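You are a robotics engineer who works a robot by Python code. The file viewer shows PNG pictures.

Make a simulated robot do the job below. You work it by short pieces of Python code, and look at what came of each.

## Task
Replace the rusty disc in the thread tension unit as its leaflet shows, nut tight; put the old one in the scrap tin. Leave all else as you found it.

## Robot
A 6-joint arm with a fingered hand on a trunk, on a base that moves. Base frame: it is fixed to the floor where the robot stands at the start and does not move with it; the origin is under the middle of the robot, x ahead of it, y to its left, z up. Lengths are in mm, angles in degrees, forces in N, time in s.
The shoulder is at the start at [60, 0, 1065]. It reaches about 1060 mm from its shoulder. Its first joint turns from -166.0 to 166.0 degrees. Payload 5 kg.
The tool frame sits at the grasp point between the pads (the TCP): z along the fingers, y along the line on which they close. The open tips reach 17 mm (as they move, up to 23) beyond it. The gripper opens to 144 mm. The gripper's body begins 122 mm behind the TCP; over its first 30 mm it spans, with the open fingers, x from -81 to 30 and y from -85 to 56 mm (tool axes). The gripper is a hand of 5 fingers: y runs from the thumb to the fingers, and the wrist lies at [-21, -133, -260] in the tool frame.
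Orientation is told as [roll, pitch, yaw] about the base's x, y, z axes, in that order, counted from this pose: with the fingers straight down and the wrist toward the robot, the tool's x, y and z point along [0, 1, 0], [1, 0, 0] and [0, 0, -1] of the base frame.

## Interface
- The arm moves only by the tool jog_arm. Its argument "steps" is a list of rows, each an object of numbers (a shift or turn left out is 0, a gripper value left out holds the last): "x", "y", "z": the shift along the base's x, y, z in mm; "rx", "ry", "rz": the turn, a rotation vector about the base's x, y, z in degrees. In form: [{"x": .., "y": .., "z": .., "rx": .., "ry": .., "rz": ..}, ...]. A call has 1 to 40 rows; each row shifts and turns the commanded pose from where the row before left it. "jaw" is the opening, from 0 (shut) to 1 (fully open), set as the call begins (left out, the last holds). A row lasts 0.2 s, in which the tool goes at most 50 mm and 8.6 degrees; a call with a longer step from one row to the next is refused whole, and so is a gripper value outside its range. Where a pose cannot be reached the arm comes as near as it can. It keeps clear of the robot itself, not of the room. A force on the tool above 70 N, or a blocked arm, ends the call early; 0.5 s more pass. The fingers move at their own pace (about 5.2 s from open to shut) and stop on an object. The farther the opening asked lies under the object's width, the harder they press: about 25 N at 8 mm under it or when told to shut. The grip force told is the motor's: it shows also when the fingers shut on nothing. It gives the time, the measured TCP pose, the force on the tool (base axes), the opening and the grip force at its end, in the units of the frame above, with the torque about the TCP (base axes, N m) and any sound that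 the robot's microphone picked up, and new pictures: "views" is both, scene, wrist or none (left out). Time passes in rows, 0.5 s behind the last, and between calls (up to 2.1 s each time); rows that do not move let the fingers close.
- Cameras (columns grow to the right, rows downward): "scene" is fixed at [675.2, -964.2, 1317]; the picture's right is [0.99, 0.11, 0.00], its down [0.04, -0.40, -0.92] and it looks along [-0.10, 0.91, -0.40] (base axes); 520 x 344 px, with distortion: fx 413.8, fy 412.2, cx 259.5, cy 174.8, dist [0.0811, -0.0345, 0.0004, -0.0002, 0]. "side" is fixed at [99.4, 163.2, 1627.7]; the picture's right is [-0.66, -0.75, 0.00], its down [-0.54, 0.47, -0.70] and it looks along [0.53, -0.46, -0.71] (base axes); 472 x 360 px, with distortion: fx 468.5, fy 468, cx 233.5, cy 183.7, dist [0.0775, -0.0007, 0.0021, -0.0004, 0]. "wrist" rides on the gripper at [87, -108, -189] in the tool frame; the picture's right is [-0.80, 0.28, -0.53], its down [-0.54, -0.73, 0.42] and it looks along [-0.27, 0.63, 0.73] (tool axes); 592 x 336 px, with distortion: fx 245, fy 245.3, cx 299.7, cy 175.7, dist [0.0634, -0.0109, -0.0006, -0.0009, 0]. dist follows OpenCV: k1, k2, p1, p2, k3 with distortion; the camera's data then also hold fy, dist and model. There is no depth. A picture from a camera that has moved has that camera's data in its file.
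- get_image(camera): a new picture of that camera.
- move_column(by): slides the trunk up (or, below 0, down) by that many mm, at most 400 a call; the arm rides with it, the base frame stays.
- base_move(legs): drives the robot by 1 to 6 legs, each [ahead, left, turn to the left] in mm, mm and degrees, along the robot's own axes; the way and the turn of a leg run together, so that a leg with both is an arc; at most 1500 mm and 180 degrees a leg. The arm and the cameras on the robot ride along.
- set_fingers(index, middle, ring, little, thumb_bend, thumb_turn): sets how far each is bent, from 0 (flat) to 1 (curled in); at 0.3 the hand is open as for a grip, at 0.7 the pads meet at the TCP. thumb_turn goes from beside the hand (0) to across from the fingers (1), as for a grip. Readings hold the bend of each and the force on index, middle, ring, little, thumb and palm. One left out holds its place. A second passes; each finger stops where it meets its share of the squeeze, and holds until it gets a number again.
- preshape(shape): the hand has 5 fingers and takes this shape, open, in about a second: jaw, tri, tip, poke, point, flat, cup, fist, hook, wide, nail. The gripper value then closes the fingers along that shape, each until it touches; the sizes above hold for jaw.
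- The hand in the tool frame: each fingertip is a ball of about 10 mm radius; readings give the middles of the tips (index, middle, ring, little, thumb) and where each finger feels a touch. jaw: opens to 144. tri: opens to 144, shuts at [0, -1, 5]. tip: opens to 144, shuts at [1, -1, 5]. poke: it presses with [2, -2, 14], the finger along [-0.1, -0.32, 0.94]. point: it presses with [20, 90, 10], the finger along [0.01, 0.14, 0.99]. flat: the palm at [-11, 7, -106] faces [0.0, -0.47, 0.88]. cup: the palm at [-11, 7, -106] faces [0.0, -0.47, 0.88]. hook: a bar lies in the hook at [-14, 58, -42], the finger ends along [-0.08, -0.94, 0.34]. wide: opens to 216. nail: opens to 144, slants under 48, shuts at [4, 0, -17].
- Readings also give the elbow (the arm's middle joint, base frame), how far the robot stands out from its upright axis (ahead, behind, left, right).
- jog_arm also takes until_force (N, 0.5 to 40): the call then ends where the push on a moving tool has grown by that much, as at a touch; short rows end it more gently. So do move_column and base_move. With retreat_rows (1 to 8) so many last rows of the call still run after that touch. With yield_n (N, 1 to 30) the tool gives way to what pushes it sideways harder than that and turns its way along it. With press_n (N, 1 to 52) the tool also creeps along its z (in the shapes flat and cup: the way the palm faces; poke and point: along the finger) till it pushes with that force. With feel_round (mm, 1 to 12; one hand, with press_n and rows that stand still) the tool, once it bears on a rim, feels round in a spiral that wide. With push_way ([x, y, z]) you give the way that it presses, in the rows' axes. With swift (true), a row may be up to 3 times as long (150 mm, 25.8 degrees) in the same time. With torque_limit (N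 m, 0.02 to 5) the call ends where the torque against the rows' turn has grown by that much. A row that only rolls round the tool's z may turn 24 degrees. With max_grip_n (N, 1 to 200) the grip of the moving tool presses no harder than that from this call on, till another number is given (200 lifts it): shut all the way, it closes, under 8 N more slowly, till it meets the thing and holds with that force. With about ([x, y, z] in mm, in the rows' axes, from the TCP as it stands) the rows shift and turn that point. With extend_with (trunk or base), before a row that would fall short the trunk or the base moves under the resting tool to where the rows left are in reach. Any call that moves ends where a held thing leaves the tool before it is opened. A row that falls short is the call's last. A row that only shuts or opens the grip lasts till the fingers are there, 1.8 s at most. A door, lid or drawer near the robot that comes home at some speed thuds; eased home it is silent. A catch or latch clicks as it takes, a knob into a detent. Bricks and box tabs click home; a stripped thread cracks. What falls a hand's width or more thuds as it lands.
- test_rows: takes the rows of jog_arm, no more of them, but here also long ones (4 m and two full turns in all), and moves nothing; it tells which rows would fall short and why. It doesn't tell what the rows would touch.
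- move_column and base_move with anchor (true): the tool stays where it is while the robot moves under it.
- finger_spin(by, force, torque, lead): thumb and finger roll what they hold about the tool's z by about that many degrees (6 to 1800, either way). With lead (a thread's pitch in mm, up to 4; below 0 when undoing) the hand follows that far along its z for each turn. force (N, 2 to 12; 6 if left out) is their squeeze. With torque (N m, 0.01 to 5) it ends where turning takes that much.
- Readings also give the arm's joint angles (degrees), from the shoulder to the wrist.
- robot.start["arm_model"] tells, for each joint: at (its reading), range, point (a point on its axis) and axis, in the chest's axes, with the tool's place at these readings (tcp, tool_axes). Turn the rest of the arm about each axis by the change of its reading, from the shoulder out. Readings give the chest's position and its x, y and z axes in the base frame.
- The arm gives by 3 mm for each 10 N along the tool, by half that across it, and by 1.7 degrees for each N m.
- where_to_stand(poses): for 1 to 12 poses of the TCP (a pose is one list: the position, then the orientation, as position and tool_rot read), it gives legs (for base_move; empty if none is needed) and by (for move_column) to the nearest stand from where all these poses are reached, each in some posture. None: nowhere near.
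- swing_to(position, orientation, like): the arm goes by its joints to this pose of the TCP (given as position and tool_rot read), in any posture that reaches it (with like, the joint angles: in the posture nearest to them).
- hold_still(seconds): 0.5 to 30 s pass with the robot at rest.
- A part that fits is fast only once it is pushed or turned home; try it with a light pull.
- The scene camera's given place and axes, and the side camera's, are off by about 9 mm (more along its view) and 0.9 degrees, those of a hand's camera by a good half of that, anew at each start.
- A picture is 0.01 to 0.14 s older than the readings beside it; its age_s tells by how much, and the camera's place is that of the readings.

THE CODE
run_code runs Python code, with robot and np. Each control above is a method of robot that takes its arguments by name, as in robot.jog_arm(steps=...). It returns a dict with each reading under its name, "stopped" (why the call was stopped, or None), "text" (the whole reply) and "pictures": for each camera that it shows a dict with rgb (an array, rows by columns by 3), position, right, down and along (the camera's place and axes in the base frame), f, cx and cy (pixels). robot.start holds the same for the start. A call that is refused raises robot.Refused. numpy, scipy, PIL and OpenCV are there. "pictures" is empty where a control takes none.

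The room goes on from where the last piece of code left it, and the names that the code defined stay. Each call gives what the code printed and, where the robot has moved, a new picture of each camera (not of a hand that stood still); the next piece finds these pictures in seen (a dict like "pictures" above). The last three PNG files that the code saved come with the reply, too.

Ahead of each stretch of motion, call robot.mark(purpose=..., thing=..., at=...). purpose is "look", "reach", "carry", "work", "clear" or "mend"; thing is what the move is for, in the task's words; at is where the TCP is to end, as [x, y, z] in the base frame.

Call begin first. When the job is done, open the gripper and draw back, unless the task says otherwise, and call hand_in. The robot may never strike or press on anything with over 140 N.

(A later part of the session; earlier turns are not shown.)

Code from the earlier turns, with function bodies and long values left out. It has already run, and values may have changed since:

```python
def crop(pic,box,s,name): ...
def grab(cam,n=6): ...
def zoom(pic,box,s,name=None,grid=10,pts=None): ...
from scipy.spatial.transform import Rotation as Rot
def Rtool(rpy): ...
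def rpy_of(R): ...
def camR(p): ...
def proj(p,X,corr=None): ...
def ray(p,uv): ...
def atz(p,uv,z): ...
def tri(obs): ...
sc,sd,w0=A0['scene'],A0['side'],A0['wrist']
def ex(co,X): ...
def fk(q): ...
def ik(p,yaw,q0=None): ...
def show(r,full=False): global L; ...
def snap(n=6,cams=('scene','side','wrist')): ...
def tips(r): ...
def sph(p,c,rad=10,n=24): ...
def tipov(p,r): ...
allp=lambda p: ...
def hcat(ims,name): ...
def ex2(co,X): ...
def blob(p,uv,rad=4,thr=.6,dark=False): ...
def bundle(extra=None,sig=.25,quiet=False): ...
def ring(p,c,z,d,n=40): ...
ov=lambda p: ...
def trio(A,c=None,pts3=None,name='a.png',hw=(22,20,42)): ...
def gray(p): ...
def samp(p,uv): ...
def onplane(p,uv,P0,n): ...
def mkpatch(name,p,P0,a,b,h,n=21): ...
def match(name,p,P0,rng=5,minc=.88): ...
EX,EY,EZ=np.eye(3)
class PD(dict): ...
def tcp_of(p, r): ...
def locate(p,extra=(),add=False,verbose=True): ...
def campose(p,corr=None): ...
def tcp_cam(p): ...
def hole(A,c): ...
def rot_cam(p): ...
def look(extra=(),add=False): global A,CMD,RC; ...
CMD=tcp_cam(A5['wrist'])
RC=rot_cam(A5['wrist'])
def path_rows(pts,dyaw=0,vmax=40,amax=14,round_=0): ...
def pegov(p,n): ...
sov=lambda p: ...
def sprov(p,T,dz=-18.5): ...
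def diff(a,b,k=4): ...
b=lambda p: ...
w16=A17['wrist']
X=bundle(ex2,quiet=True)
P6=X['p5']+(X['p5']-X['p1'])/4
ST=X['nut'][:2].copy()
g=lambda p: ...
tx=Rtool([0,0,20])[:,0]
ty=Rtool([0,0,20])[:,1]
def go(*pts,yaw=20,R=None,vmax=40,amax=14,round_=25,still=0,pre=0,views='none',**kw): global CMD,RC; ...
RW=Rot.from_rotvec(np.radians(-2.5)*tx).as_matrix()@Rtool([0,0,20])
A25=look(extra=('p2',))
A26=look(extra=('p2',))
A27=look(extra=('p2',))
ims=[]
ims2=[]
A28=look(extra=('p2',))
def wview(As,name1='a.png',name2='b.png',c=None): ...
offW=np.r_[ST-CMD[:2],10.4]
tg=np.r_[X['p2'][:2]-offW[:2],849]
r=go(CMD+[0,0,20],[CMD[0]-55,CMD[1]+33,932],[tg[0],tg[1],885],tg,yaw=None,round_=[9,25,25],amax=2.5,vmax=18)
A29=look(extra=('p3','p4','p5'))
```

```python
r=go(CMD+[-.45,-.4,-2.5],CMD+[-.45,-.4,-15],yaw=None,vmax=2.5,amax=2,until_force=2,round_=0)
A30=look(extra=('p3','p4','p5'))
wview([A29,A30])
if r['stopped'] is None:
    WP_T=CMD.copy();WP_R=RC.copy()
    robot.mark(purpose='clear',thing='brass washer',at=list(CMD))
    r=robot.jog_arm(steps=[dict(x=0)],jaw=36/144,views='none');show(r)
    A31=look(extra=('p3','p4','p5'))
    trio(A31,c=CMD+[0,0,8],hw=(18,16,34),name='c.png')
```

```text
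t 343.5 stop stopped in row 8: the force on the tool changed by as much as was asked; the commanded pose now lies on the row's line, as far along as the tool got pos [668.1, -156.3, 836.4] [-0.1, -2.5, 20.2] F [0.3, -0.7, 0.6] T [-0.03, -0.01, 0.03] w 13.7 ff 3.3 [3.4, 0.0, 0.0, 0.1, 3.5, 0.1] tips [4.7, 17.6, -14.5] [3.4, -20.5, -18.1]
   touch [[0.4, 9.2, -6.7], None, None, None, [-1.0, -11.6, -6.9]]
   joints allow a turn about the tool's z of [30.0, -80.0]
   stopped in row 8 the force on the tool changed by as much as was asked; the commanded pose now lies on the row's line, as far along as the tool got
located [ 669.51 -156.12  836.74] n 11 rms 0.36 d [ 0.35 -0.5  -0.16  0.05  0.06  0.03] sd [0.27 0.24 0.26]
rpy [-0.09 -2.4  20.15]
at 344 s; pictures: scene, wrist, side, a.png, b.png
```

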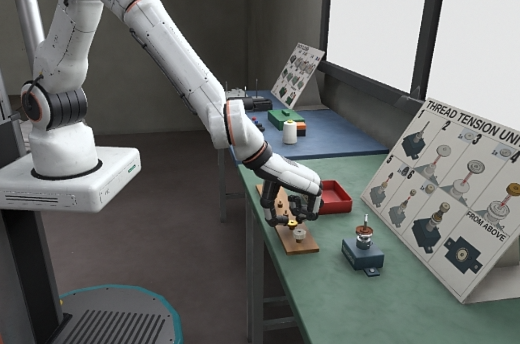

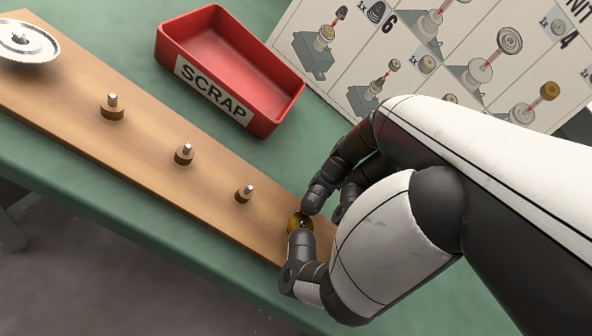

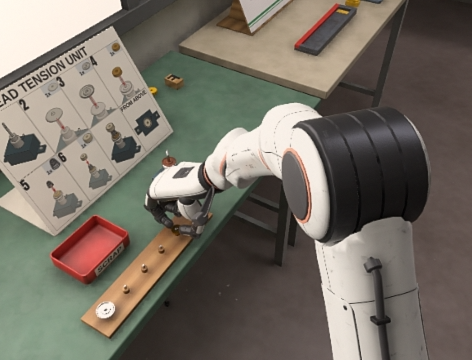

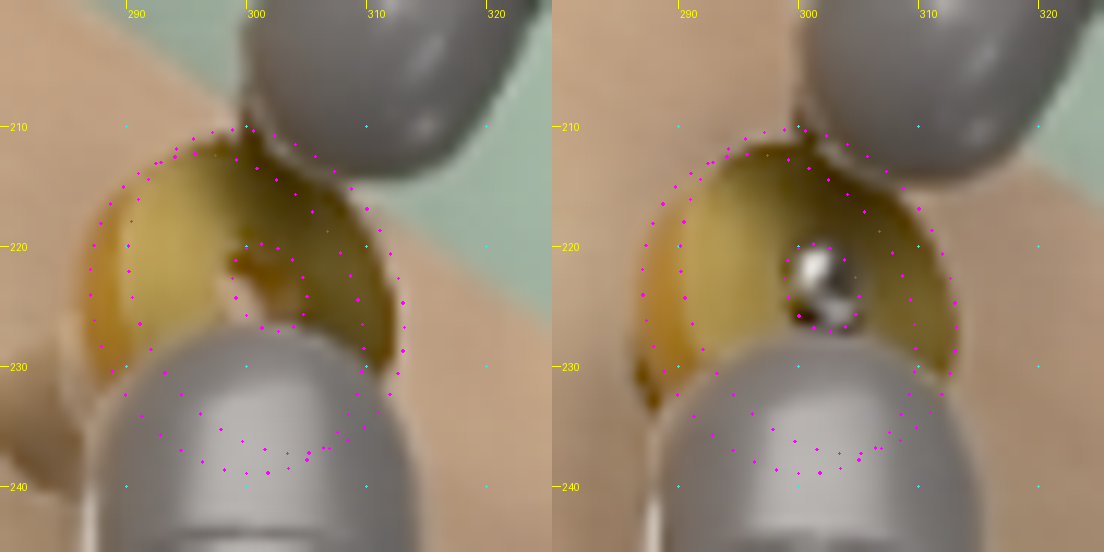

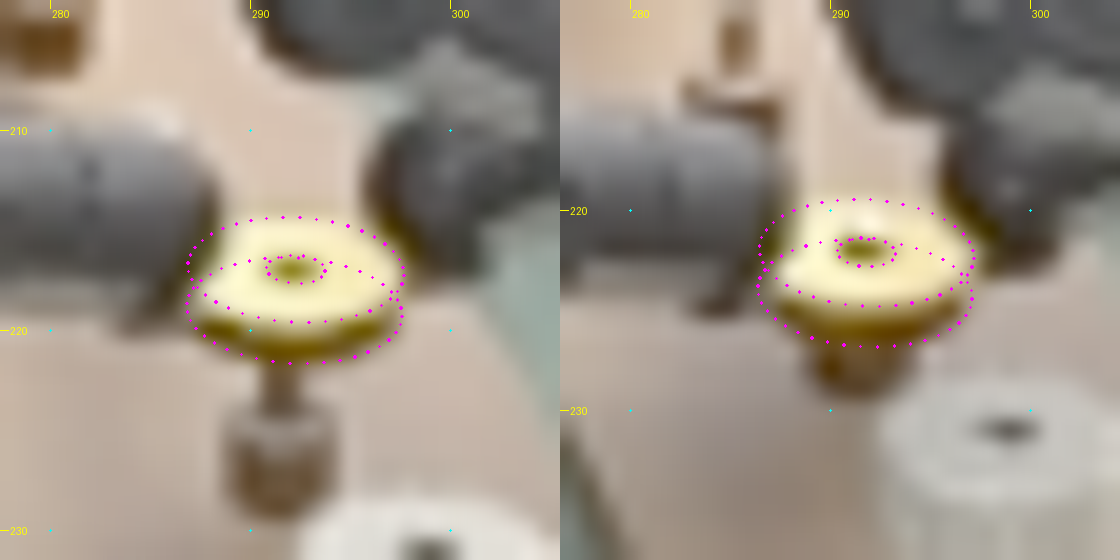

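```python
WP_T=CMD.copy();WP_R=RC.copy()
robot.mark(purpose='clear',thing='brass washer',at=list(CMD))
r=robot.jog_arm(steps=[dict(x=0)],jaw=35/144,views='none');show(r)
A31=look(extra=('p3','p4','p5'))
trio(A31,c=CMD+[0,0,8],hw=(18,16,34),name='c.png',pts3=lambda p:ring(p,X['p2'],847.5,24))
GD=np.r_[ST,883.4]-3.0*tx+1.5*ty
robot.mark(purpose='reach',thing='rusty disc',at=list(GD))
r=go([CMD[0],CMD[1],925],[GD[0],GD[1],950],GD+[0,0,10],R=RW,round_=[60,22],amax=9,vmax=36)
A32=look()
g2=lambda p:np.vstack([ring(p,ST,892.2,32.5),ring(p,ST,886,32.5)])
trio(A32,c=[*ST,895],hw=(14,13,28),pts3=g2);trio(A32,c=[*ST,895],hw=(14,13,28),name='b.png')
```

```text
t 345.2 stop None pos [669.0, -156.7, 837.4] [-0.2, -2.4, 20.3] F [-0.1, -1.1, -0.2] T [-0.03, 0.01, -0.01] w 36.1 ff 0.0 [0.0, 0.0, 0.0, 0.1, 0.1, 0.0] tips [3.6, 28.2, -16.2] [3.2, -29.2, -18.4]
   mean force [-0.08, -0.02, 0.04]
   joints allow a turn about the tool's z of [30.0, -80.0]
located [ 669.38 -155.45  836.67] n 11 rms 0.26 d [-0.34  0.92  0.27 -0.07  0.05  0.05] sd [0.27 0.24 0.26]
rpy [-0.08 -2.43 20.17]
t 348.1 stop None pos [812.5, -244.1, 894.4] [0.3, -2.4, 19.7] F [-0.5, -0.8, 0.0] T [0.01, -0.01, 0.04] w 35.7 ff 0.0 [0.1, 0.0, 0.1, 0.0, 0.0, 0.0] tips [3.6, 28.2, -16.2] [3.2, -29.2, -18.4]
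   joints allow a turn about the tool's z of [30.0, -20.0]
located [ 812.3  -243.34  892.47] n 10 rms 0.38 d [ 0.5   0.35 -0.33  0.07  0.03 -0.03] sd [0.25 0.41 0.18]
rpy [ 0.23 -2.46 19.76]
at 348 s; pictures: scene, wrist, side, c.png, a.png, b.png
```

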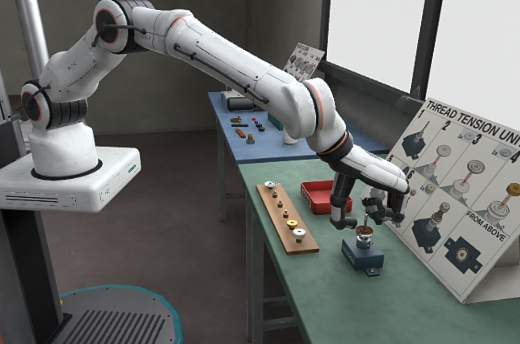

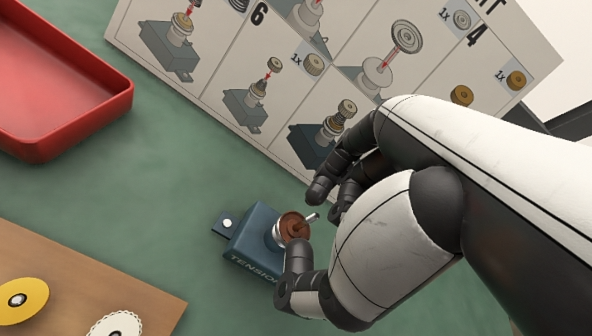

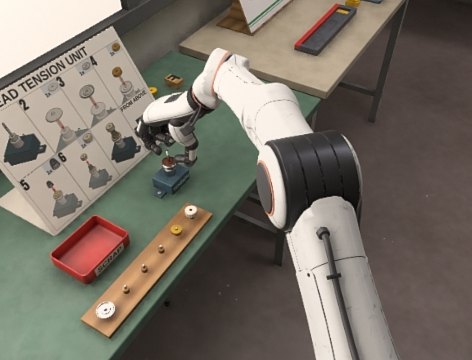

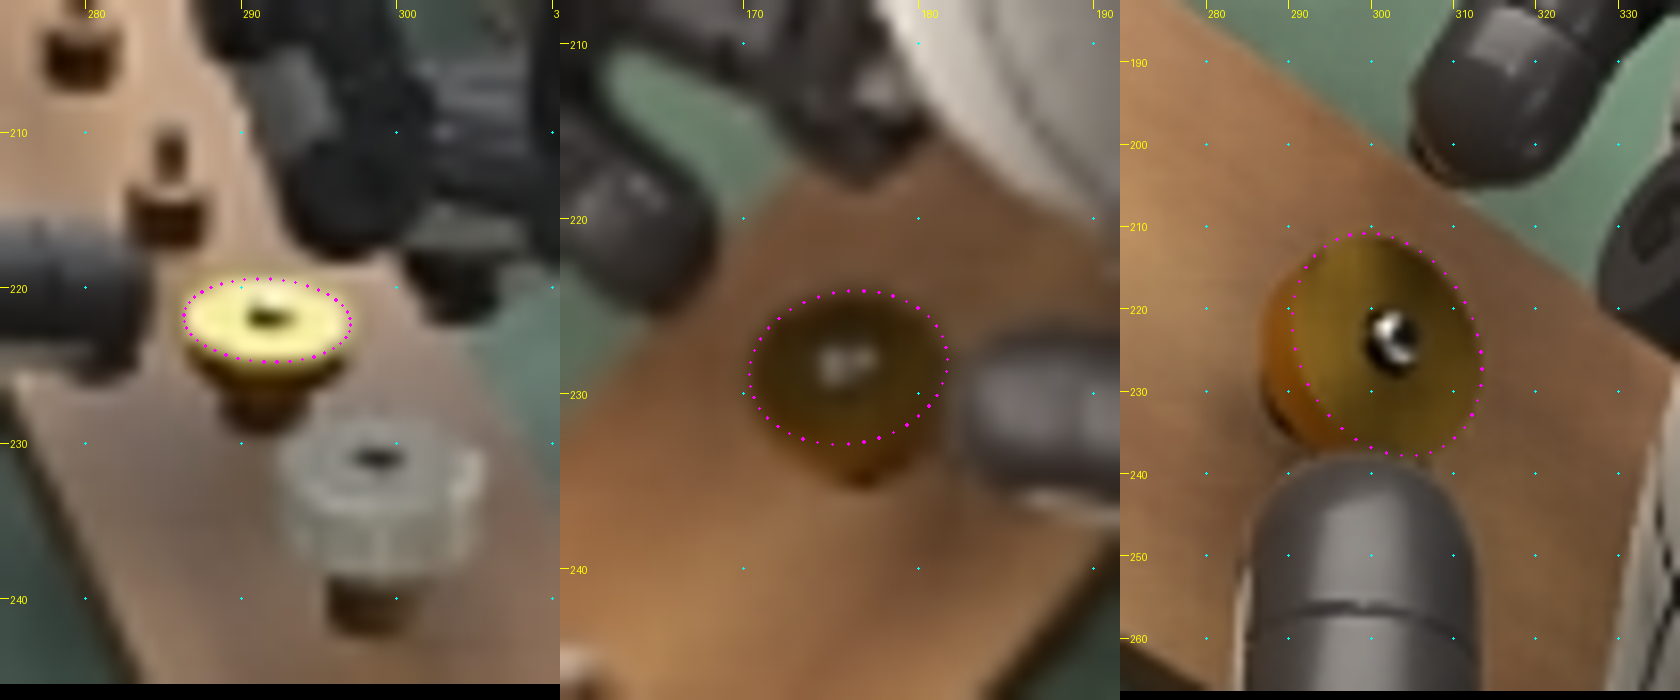

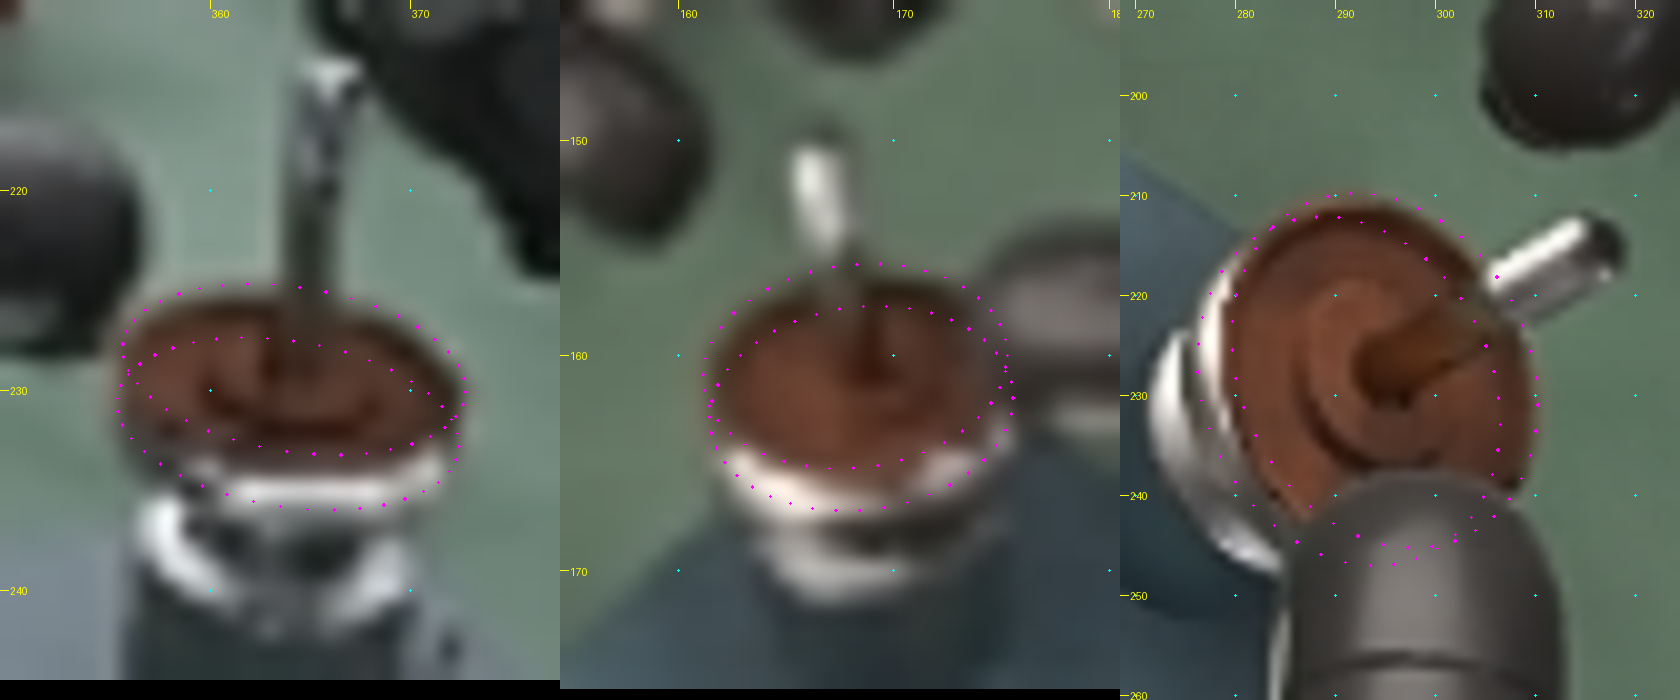

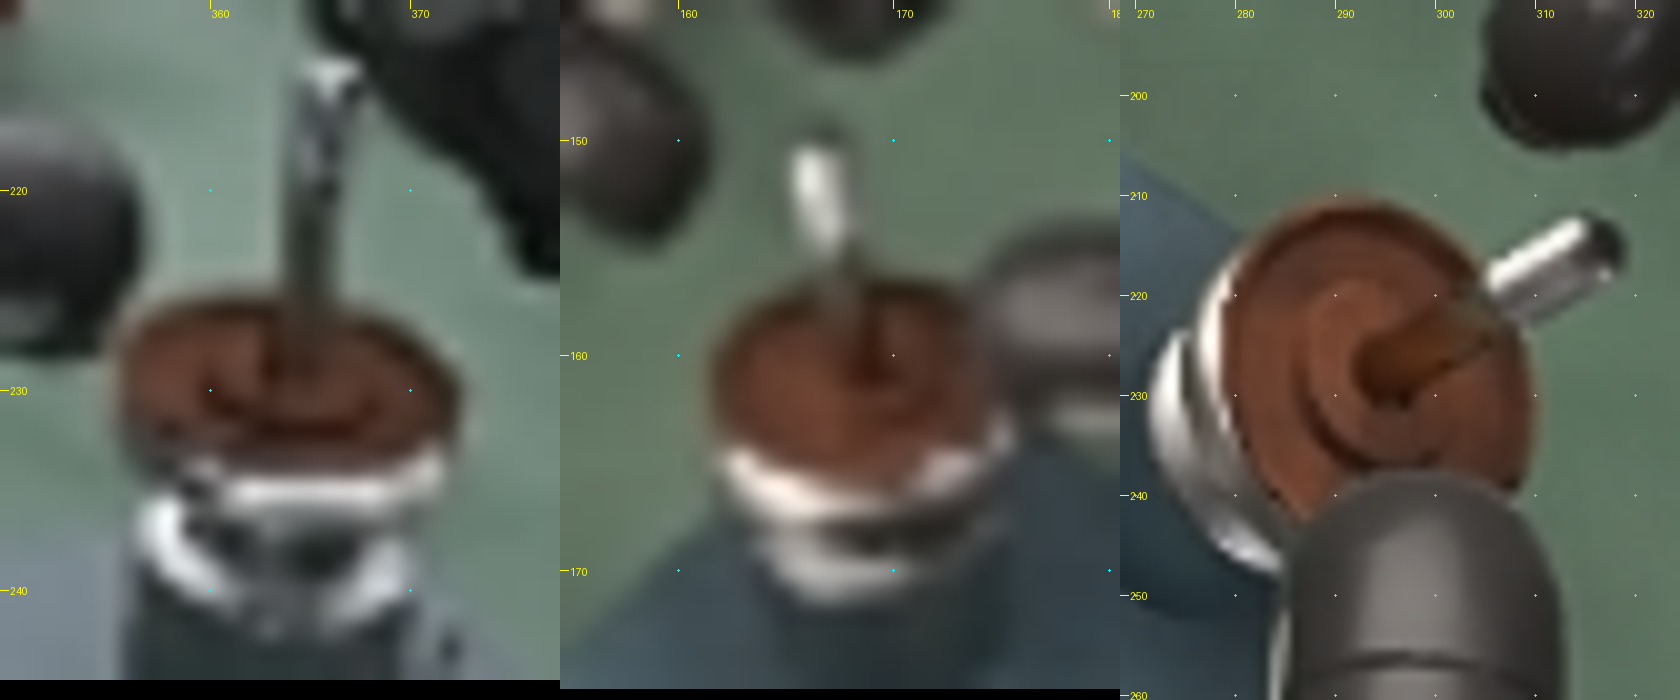

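```python
RD=Rot.from_rotvec(np.radians(-1.0)*tx).as_matrix()@Rtool([0,0,20])
GD=np.r_[ST,881.8]-3.0*tx+1.7*ty
r=go(GD,R=RD,amax=2,vmax=3,until_force=3)
A33=look()
```

```text
t 349.4 stop None pos [813.5, -243.8, 882.4] [0.0, -1.2, 19.9] F [-0.8, 0.0, -0.4] T [0.01, -0.01, 0.01] w 35.7 ff 0.1 [0.1, 0.0, 0.0, 0.1, 0.0, 0.0] tips [3.6, 28.2, -16.2] [3.2, -29.2, -18.4]
   joints allow a turn about the tool's z of [30.0, -20.0]
located [ 813.09 -242.58  881.5 ] n 9 rms 0.62 d [0.04 0.15 0.34 0.12 0.04 0.  ] sd [0.27 0.44 0.2 ]
rpy [ 0.04 -1.28 19.8 ]
at 349 s; pictures: scene, wrist, side
```

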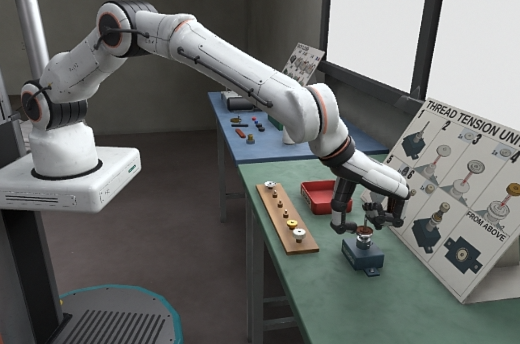

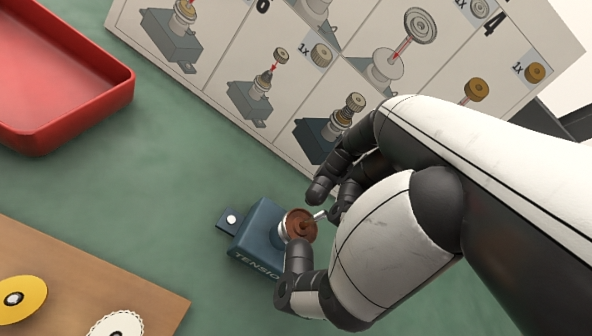

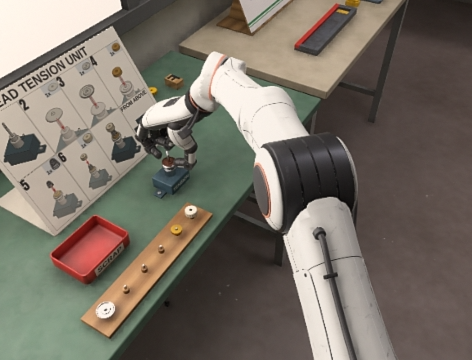

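```python
r=robot.jog_arm(steps=[dict(x=0)]*3,jaw=0,max_grip_n=7,views='none');show(r)
A34=look()
trio(A34,c=[*ST,893],hw=(16,14,30))
```

```text
t 351.3 stop None pos [813.7, -242.2, 883.1] [0.0, -1.3, 19.9] F [1.1, -0.7, 0.7] T [-0.01, 0.04, 0.03] w 22.5 ff 2.5 [5.9, 0.1, 0.0, 0.0, 4.1, 0.1] tips [2.7, 21.1, -15.1] [3.4, -25.9, -17.4]
   mean force [0.53, -0.33, 0.31]
   touch [[-3.0, 14.1, -7.1], None, None, None, [-1.7, -18.6, -7.7]]
   joints allow a turn about the tool's z of [30.0, -20.0]
located [ 813.35 -242.73  882.14] n 9 rms 0.63 d [ 0.39  0.47  0.22  0.11  0.07 -0.04] sd [0.28 0.44 0.2 ]
rpy [ 0.02 -1.32 19.78]
at 351 s; pictures: scene, wrist, side, a.png
```

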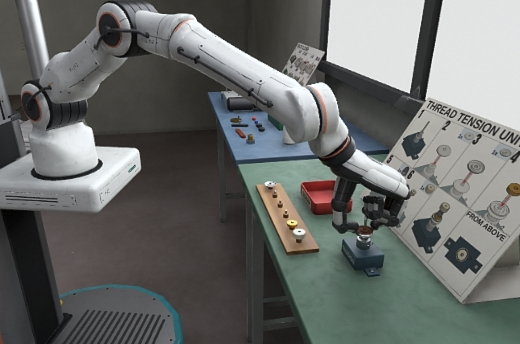

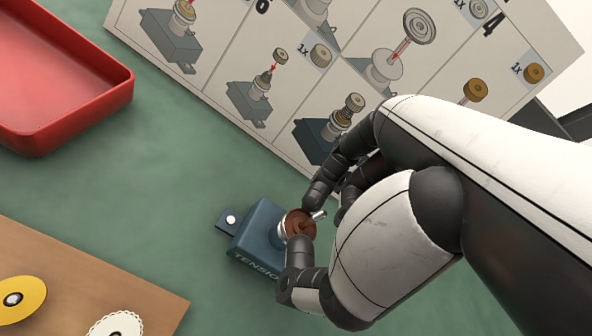

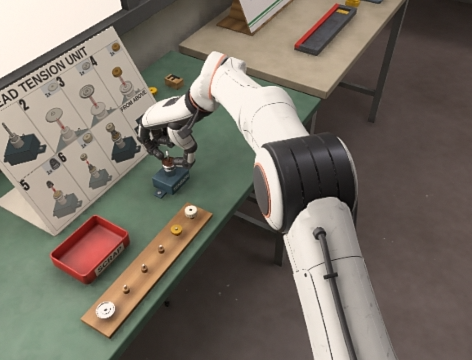

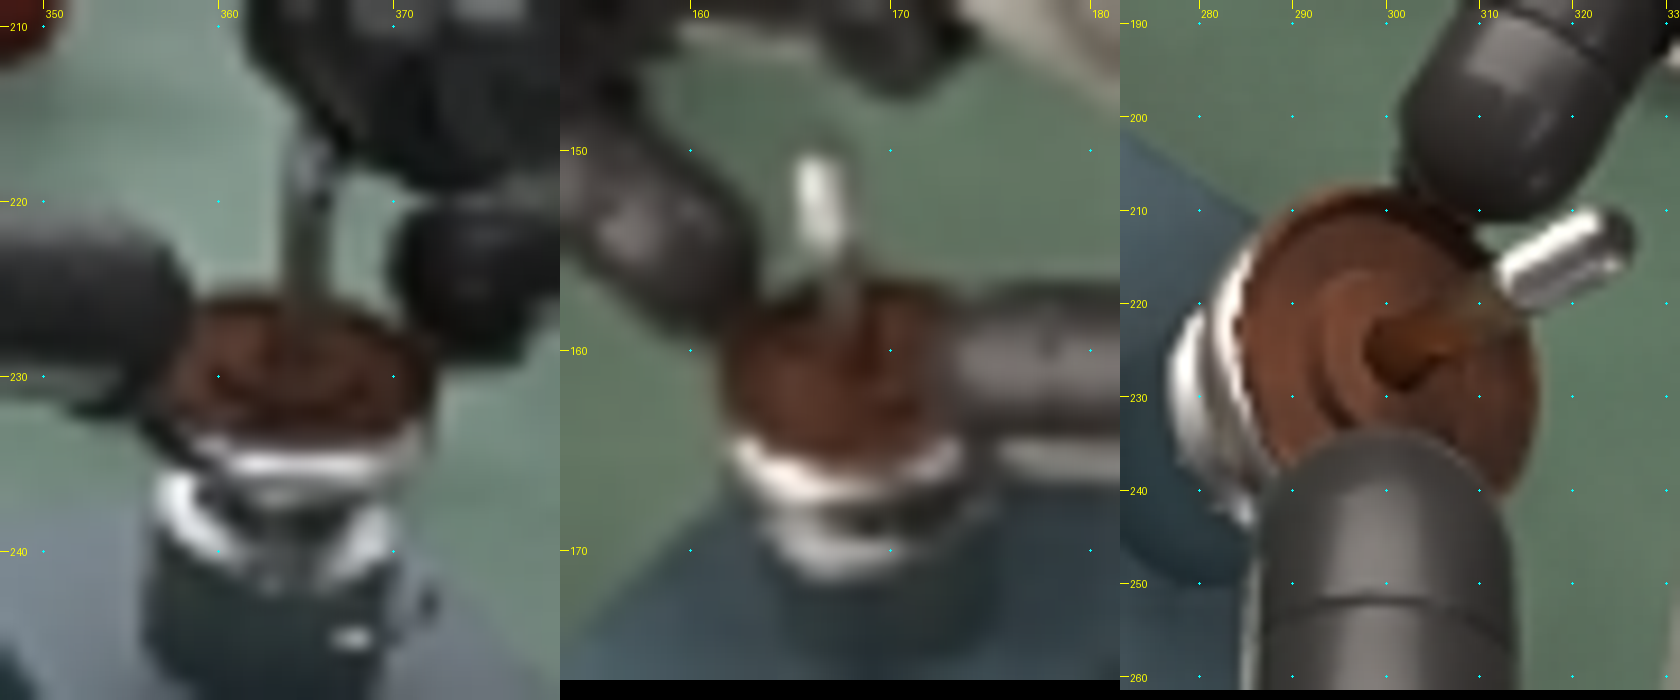

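```python
TIN=np.array([746,5])
robot.mark(purpose='carry',thing='rusty disc',at=[TIN[0],TIN[1],835])
r=robot.jog_arm(steps=[dict(x=1.2*ty[0],y=1.2*ty[1]),dict(z=.2),dict(z=1),dict(z=2),dict(z=3),dict(z=4),dict(z=4),dict(z=4),dict(z=3),dict(z=2)],views='none');show(r)
A35=look()
def dview(As,ref,c_ref,name1='a.png',name2='b.png',d0=32,th=0):
    ims=[];ims2=[]
    for A_ in As:
        c0=np.array(c_ref)+A_['T']-ref['T']
        f=lambda p:np.vstack([ring(p,c0,c0[2],d0),ring(p,c0,c0[2]-th,d0),ring(p,c0,c0[2],6.5,14)])
        ims.append(zoom(b(A_['wrist']),(278,200,326,250),12,pts=f(A_['wrist'])))
        u,v=proj(sc,c0)[0].astype(int)
        ims2.append(zoom(b(A_['scene']),(u-14,v-12,u+14,v+20),20,pts=f(sc)))
    hcat(ims,name1);hcat(ims2,name2)
dview([A34,A35],A34,[*ST,891])
print(tri([(sc,(313,203)),(sd,(127.5,232))]),tri([(sc,(352,199.5)),(sd,(94,214))]),tri([(sc,(300.5,182.5)),(sd,(83.5,276))]),tri([(sc,(335,179.5)),(sd,(49.5,254.5))]))
```

```text
t 353.6 stop None pos [813.9, -242.2, 906.2] [0.0, -1.3, 19.9] F [-1.1, -1.2, 0.0] T [-0.04, 0.0, 0.02] w 22.3 ff 4.4 [3.7, 0.1, 0.0, 0.1, 4.0, 0.0] tips [3.3, 20.2, -15.3] [3.4, -25.9, -17.4]
   touch [[-2.2, 14.0, -6.9], None, None, None, [-2.0, -18.5, -5.8]]
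   joints allow a turn about the tool's z of [30.0, -20.0]
located [ 814.04 -241.81  905.08] n 12 rms 0.44 d [0.31 0.83 0.66 0.02 0.04 0.09] sd [0.25 0.4  0.17]
rpy [ 0.03 -1.36 19.78]
[716.   -68.18 856.89] [808.82 -40.64 857.05] [682.62  51.43 854.7 ] [773.95  77.48 855.99]
at 354 s; pictures: scene, wrist, side, a.png, b.png
```

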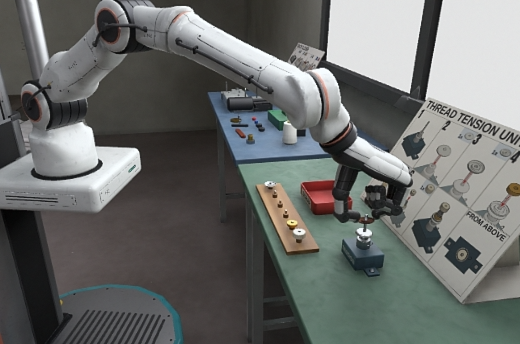

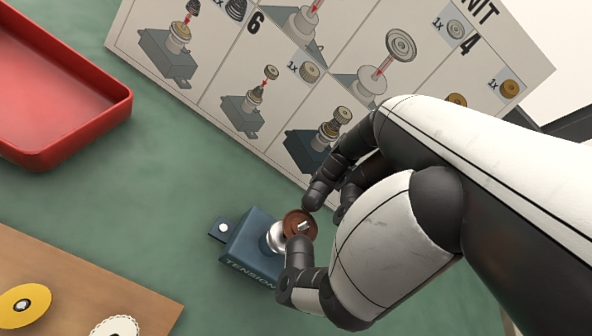

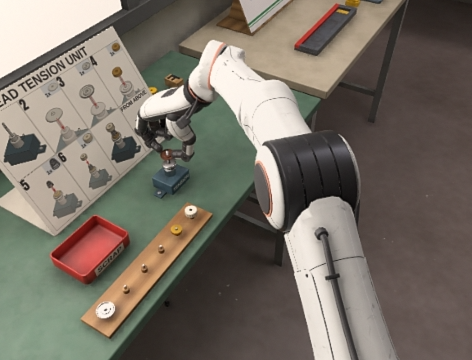

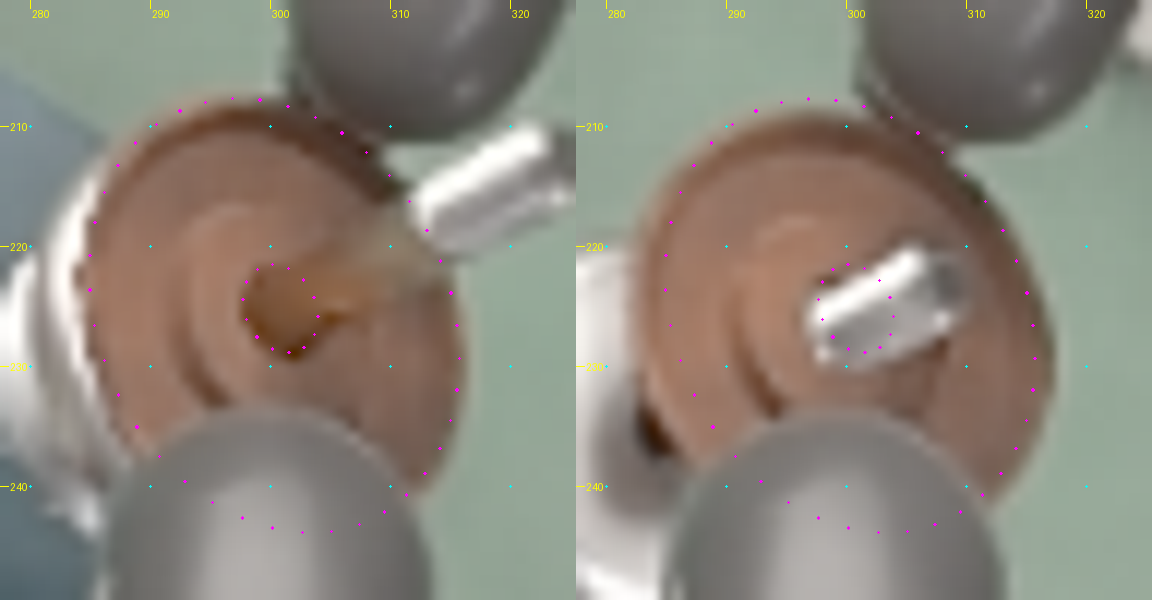

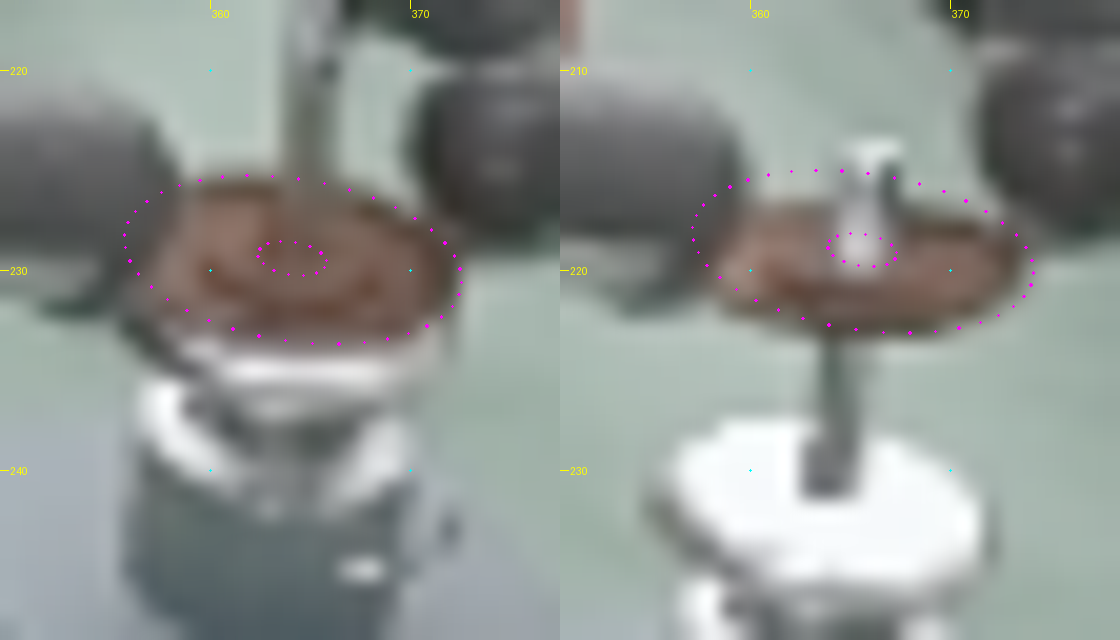

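```python
r=go(CMD+[0,0,19],yaw=None,amax=1.5,vmax=3)
A36=look()
dview([A35,A36],A34,[*ST,891])
```

```text
t 355.9 stop None pos [813.5, -241.7, 924.6] [0.0, -1.3, 19.9] F [-0.2, 0.3, -0.1] T [-0.03, -0.03, 0.0] w 22.2 ff 6.9 [6.2, 0.0, 0.1, 0.1, 6.0, 0.0] tips [2.5, 20.9, -15.0] [2.8, -25.8, -18.0]
   touch [[-3.0, 13.5, -6.0], None, None, None, [-2.1, -18.0, -7.7]]
   joints allow a turn about the tool's z of [120.0, -20.0]
located [ 814.24 -242.15  924.3 ] n 12 rms 0.27 d [ 1.15  0.32  1.11 -0.02  0.06 -0.02] sd [0.28 0.41 0.15]
rpy [ 0.01 -1.32 19.75]
at 356 s; pictures: scene, wrist, side, a.png, b.png
```

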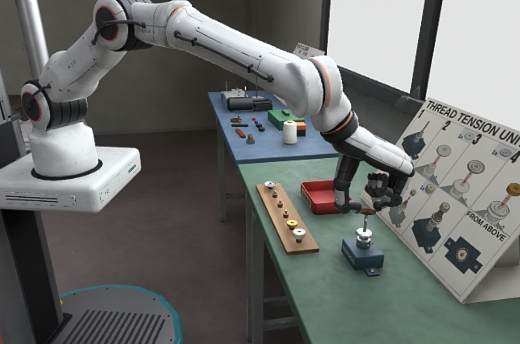

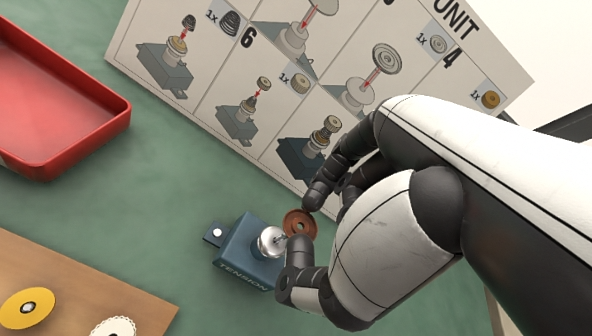

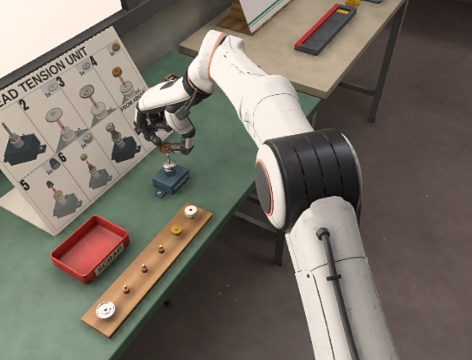

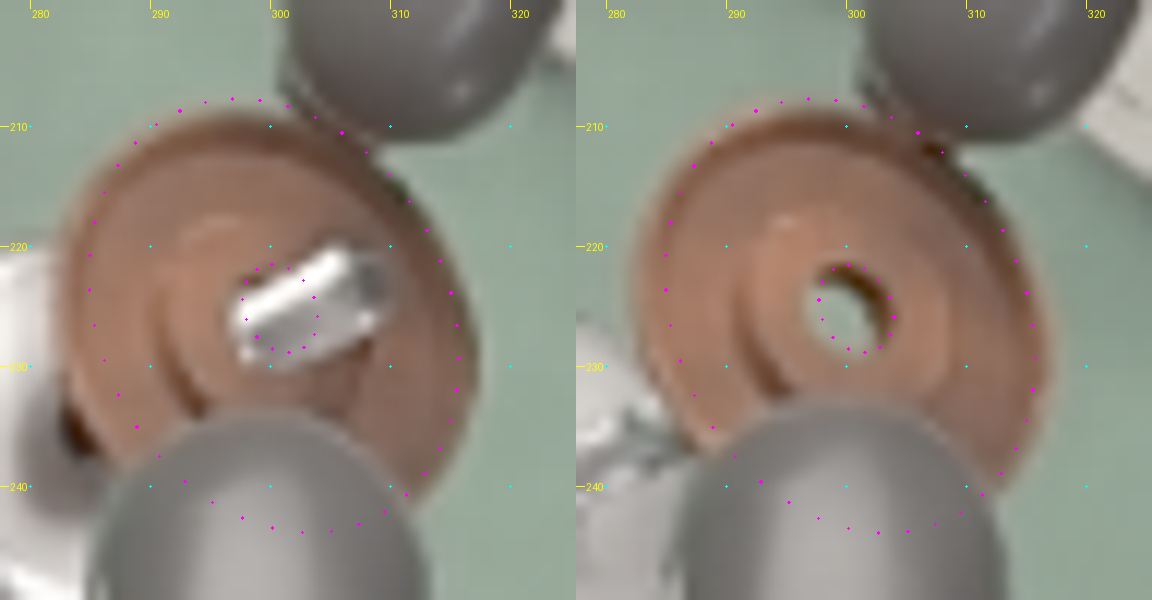

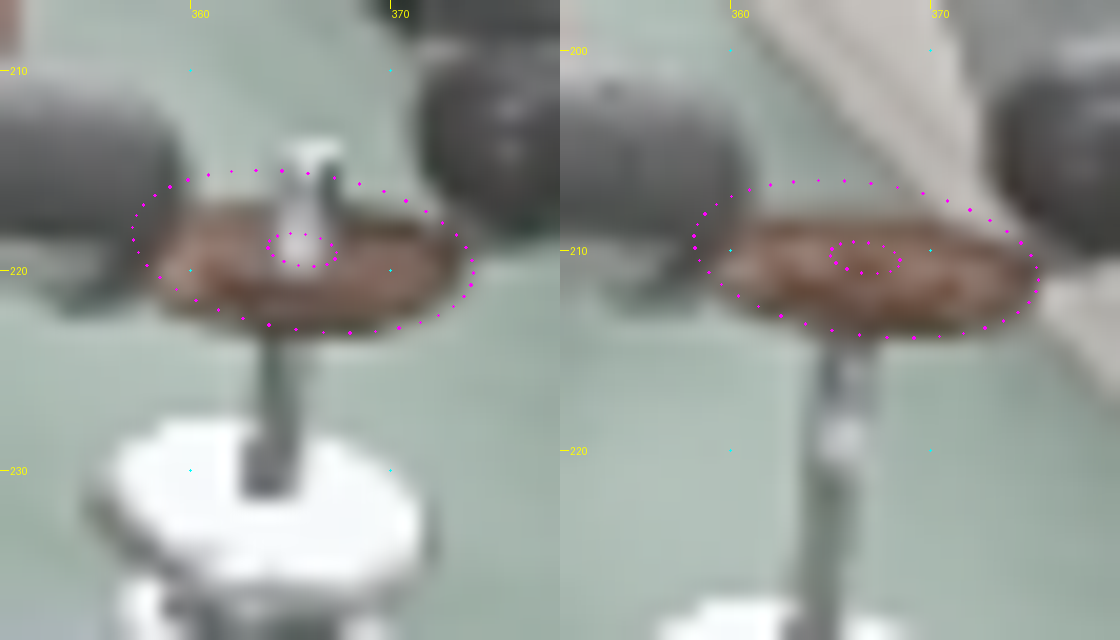

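```python
tg=np.array([748,4,857.])
r=go(CMD+[0,0,8],[tg[0],tg[1],915],tg,yaw=None,round_=[6,45],amax=3,vmax=26)
A37=look()
if r['stopped'] is None:
    robot.mark(purpose='clear',thing='rusty disc',at=list(CMD))
    r=robot.jog_arm(steps=[dict(x=0)],jaw=35/144,views='none');show(r)
A38=look()
hcat([zoom(A37['side'],(40,190,150,295),7),zoom(A38['side'],(40,190,150,295),7)],'a.png')
```

```text
t 360.6 stop None pos [747.1, 3.7, 858.4] [-0.1, -1.0, 20.2] F [0.3, 0.1, 1.1] T [0.04, 0.03, -0.01] w 21.6 ff 7.1 [7.0, 0.0, 0.1, 0.0, 7.1, 0.0] tips [2.5, 20.9, -15.0] [1.9, -25.5, -17.7]
   touch [[-3.0, 14.5, -6.0], None, None, None, [-3.1, -18.0, -6.9]]
   joints allow a turn about the tool's z of [10.0, -90.0]
Traceback (most recent call last):
  File "code18", line 16, in look
    A=snap();CMD=locate(A['wrist'],extra,add);RC=rot_cam(A['wrist']);A['T']=CMD.copy();A['R']=RC;print('rpy',rpy_of(RC));return A
                 ~~~~~~^^^^^^^^^^^^^^^^^^^^^^
  File "code15", line 14, in locate
    s=least_squares(f,np.zeros(6),loss='soft_l1',f_scale=2);d=s.x
  File "code15", line 13, in f
    def f(d): return np.r_[d/_PV,((proj(p,P_,{'wrist':CORR['wrist'],'tmp':d})-UV)/sg).ravel()]
                                   ~~~~^^^^^^^^^^^^^^^^^^^^^^^^^^^^^^^^^^^^^^
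  File "code4", line 17, in proj
    C,R=campose(p,corr); Y=(np.atleast_2d(X)-C)@R
                            ~~~~~~~~~~~~~~~~^~
ValueError: operands could not be broadcast together with shapes (1,0) (3,)
at 361 s; pictures: scene, wrist, side
```

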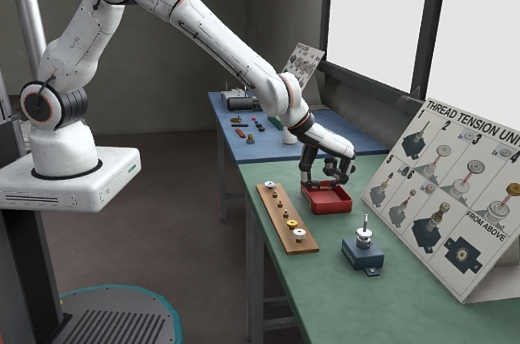

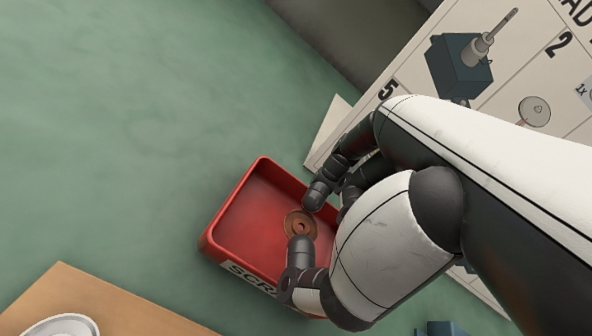

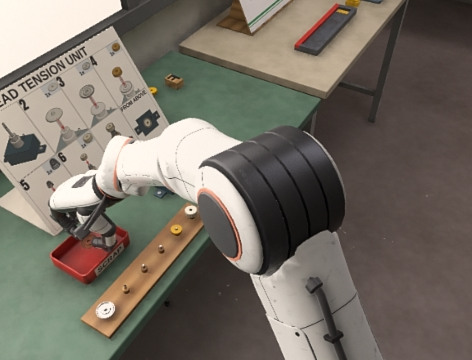

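```python
robot.mark(purpose='clear',thing='rusty disc',at=[748,4,857])
r=robot.jog_arm(steps=[dict(x=0)],jaw=35/144,views='none');show(r)
A38=snap()
mkpatch('B4',w16,atz(w16,proj(w16,X['B4'])[0],X['B4'][2]),EX,EY,9)
GN6=np.r_[P6[:2],0]-0.3*tx+2.0*ty
robot.mark(purpose='reach',thing='new disc',at=[GN6[0],GN6[1],836])
CMD=np.array([748,4,857.])
r=go(CMD+[0,0,25],[GN6[0],GN6[1],890],[GN6[0],GN6[1],850],R=Rtool([0,0,20]),round_=[18,28],amax=8,vmax=30)
A39=look(extra=('p5',))
zoom(A39['side'],(40,190,170,345),6,'b.png')
trio(A39,c=[*P6[:2],850],hw=(14,16,30),pts3=lambda p:np.vstack([ring(p,P6,845.2,32),ring(p,P6,850,4.5,12)]))
```

```text
t 362.1 stop None pos [747.3, 3.6, 858.7] [-0.1, -1.0, 20.2] F [1.2, -0.4, 0.4] T [0.0, 0.02, -0.01] w 35.8 ff 0.1 [0.0, 0.0, 0.0, 0.0, 0.1, 0.0] tips [2.7, 28.0, -15.3] [2.6, -28.9, -17.6]
   mean force [0.04, 0.19, -0.25]
   joints allow a turn about the tool's z of [10.0, -90.0]
t 364.7 stop None pos [601.0, 57.0, 851.3] [-0.3, 0.5, 20.6] F [0.5, -0.1, 0.4] T [-0.02, 0.0, -0.04] w 35.8 ff 0.1 [0.0, 0.0, 0.0, 0.1, 0.0, 0.1] tips [2.7, 28.0, -15.3] [2.6, -28.9, -17.6]
   joints allow a turn about the tool's z of [0.0, -100.0]
located [591.09  51.81 842.17] n 1 rms 0.52 d [-4.01 10.66 -0.19 -0.16 -0.13  0.06] sd [0.71 0.8  0.91]
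rpy [-0.25  0.88 20.3 ]
at 365 s; pictures: scene, wrist, side, b.png, a.png
```

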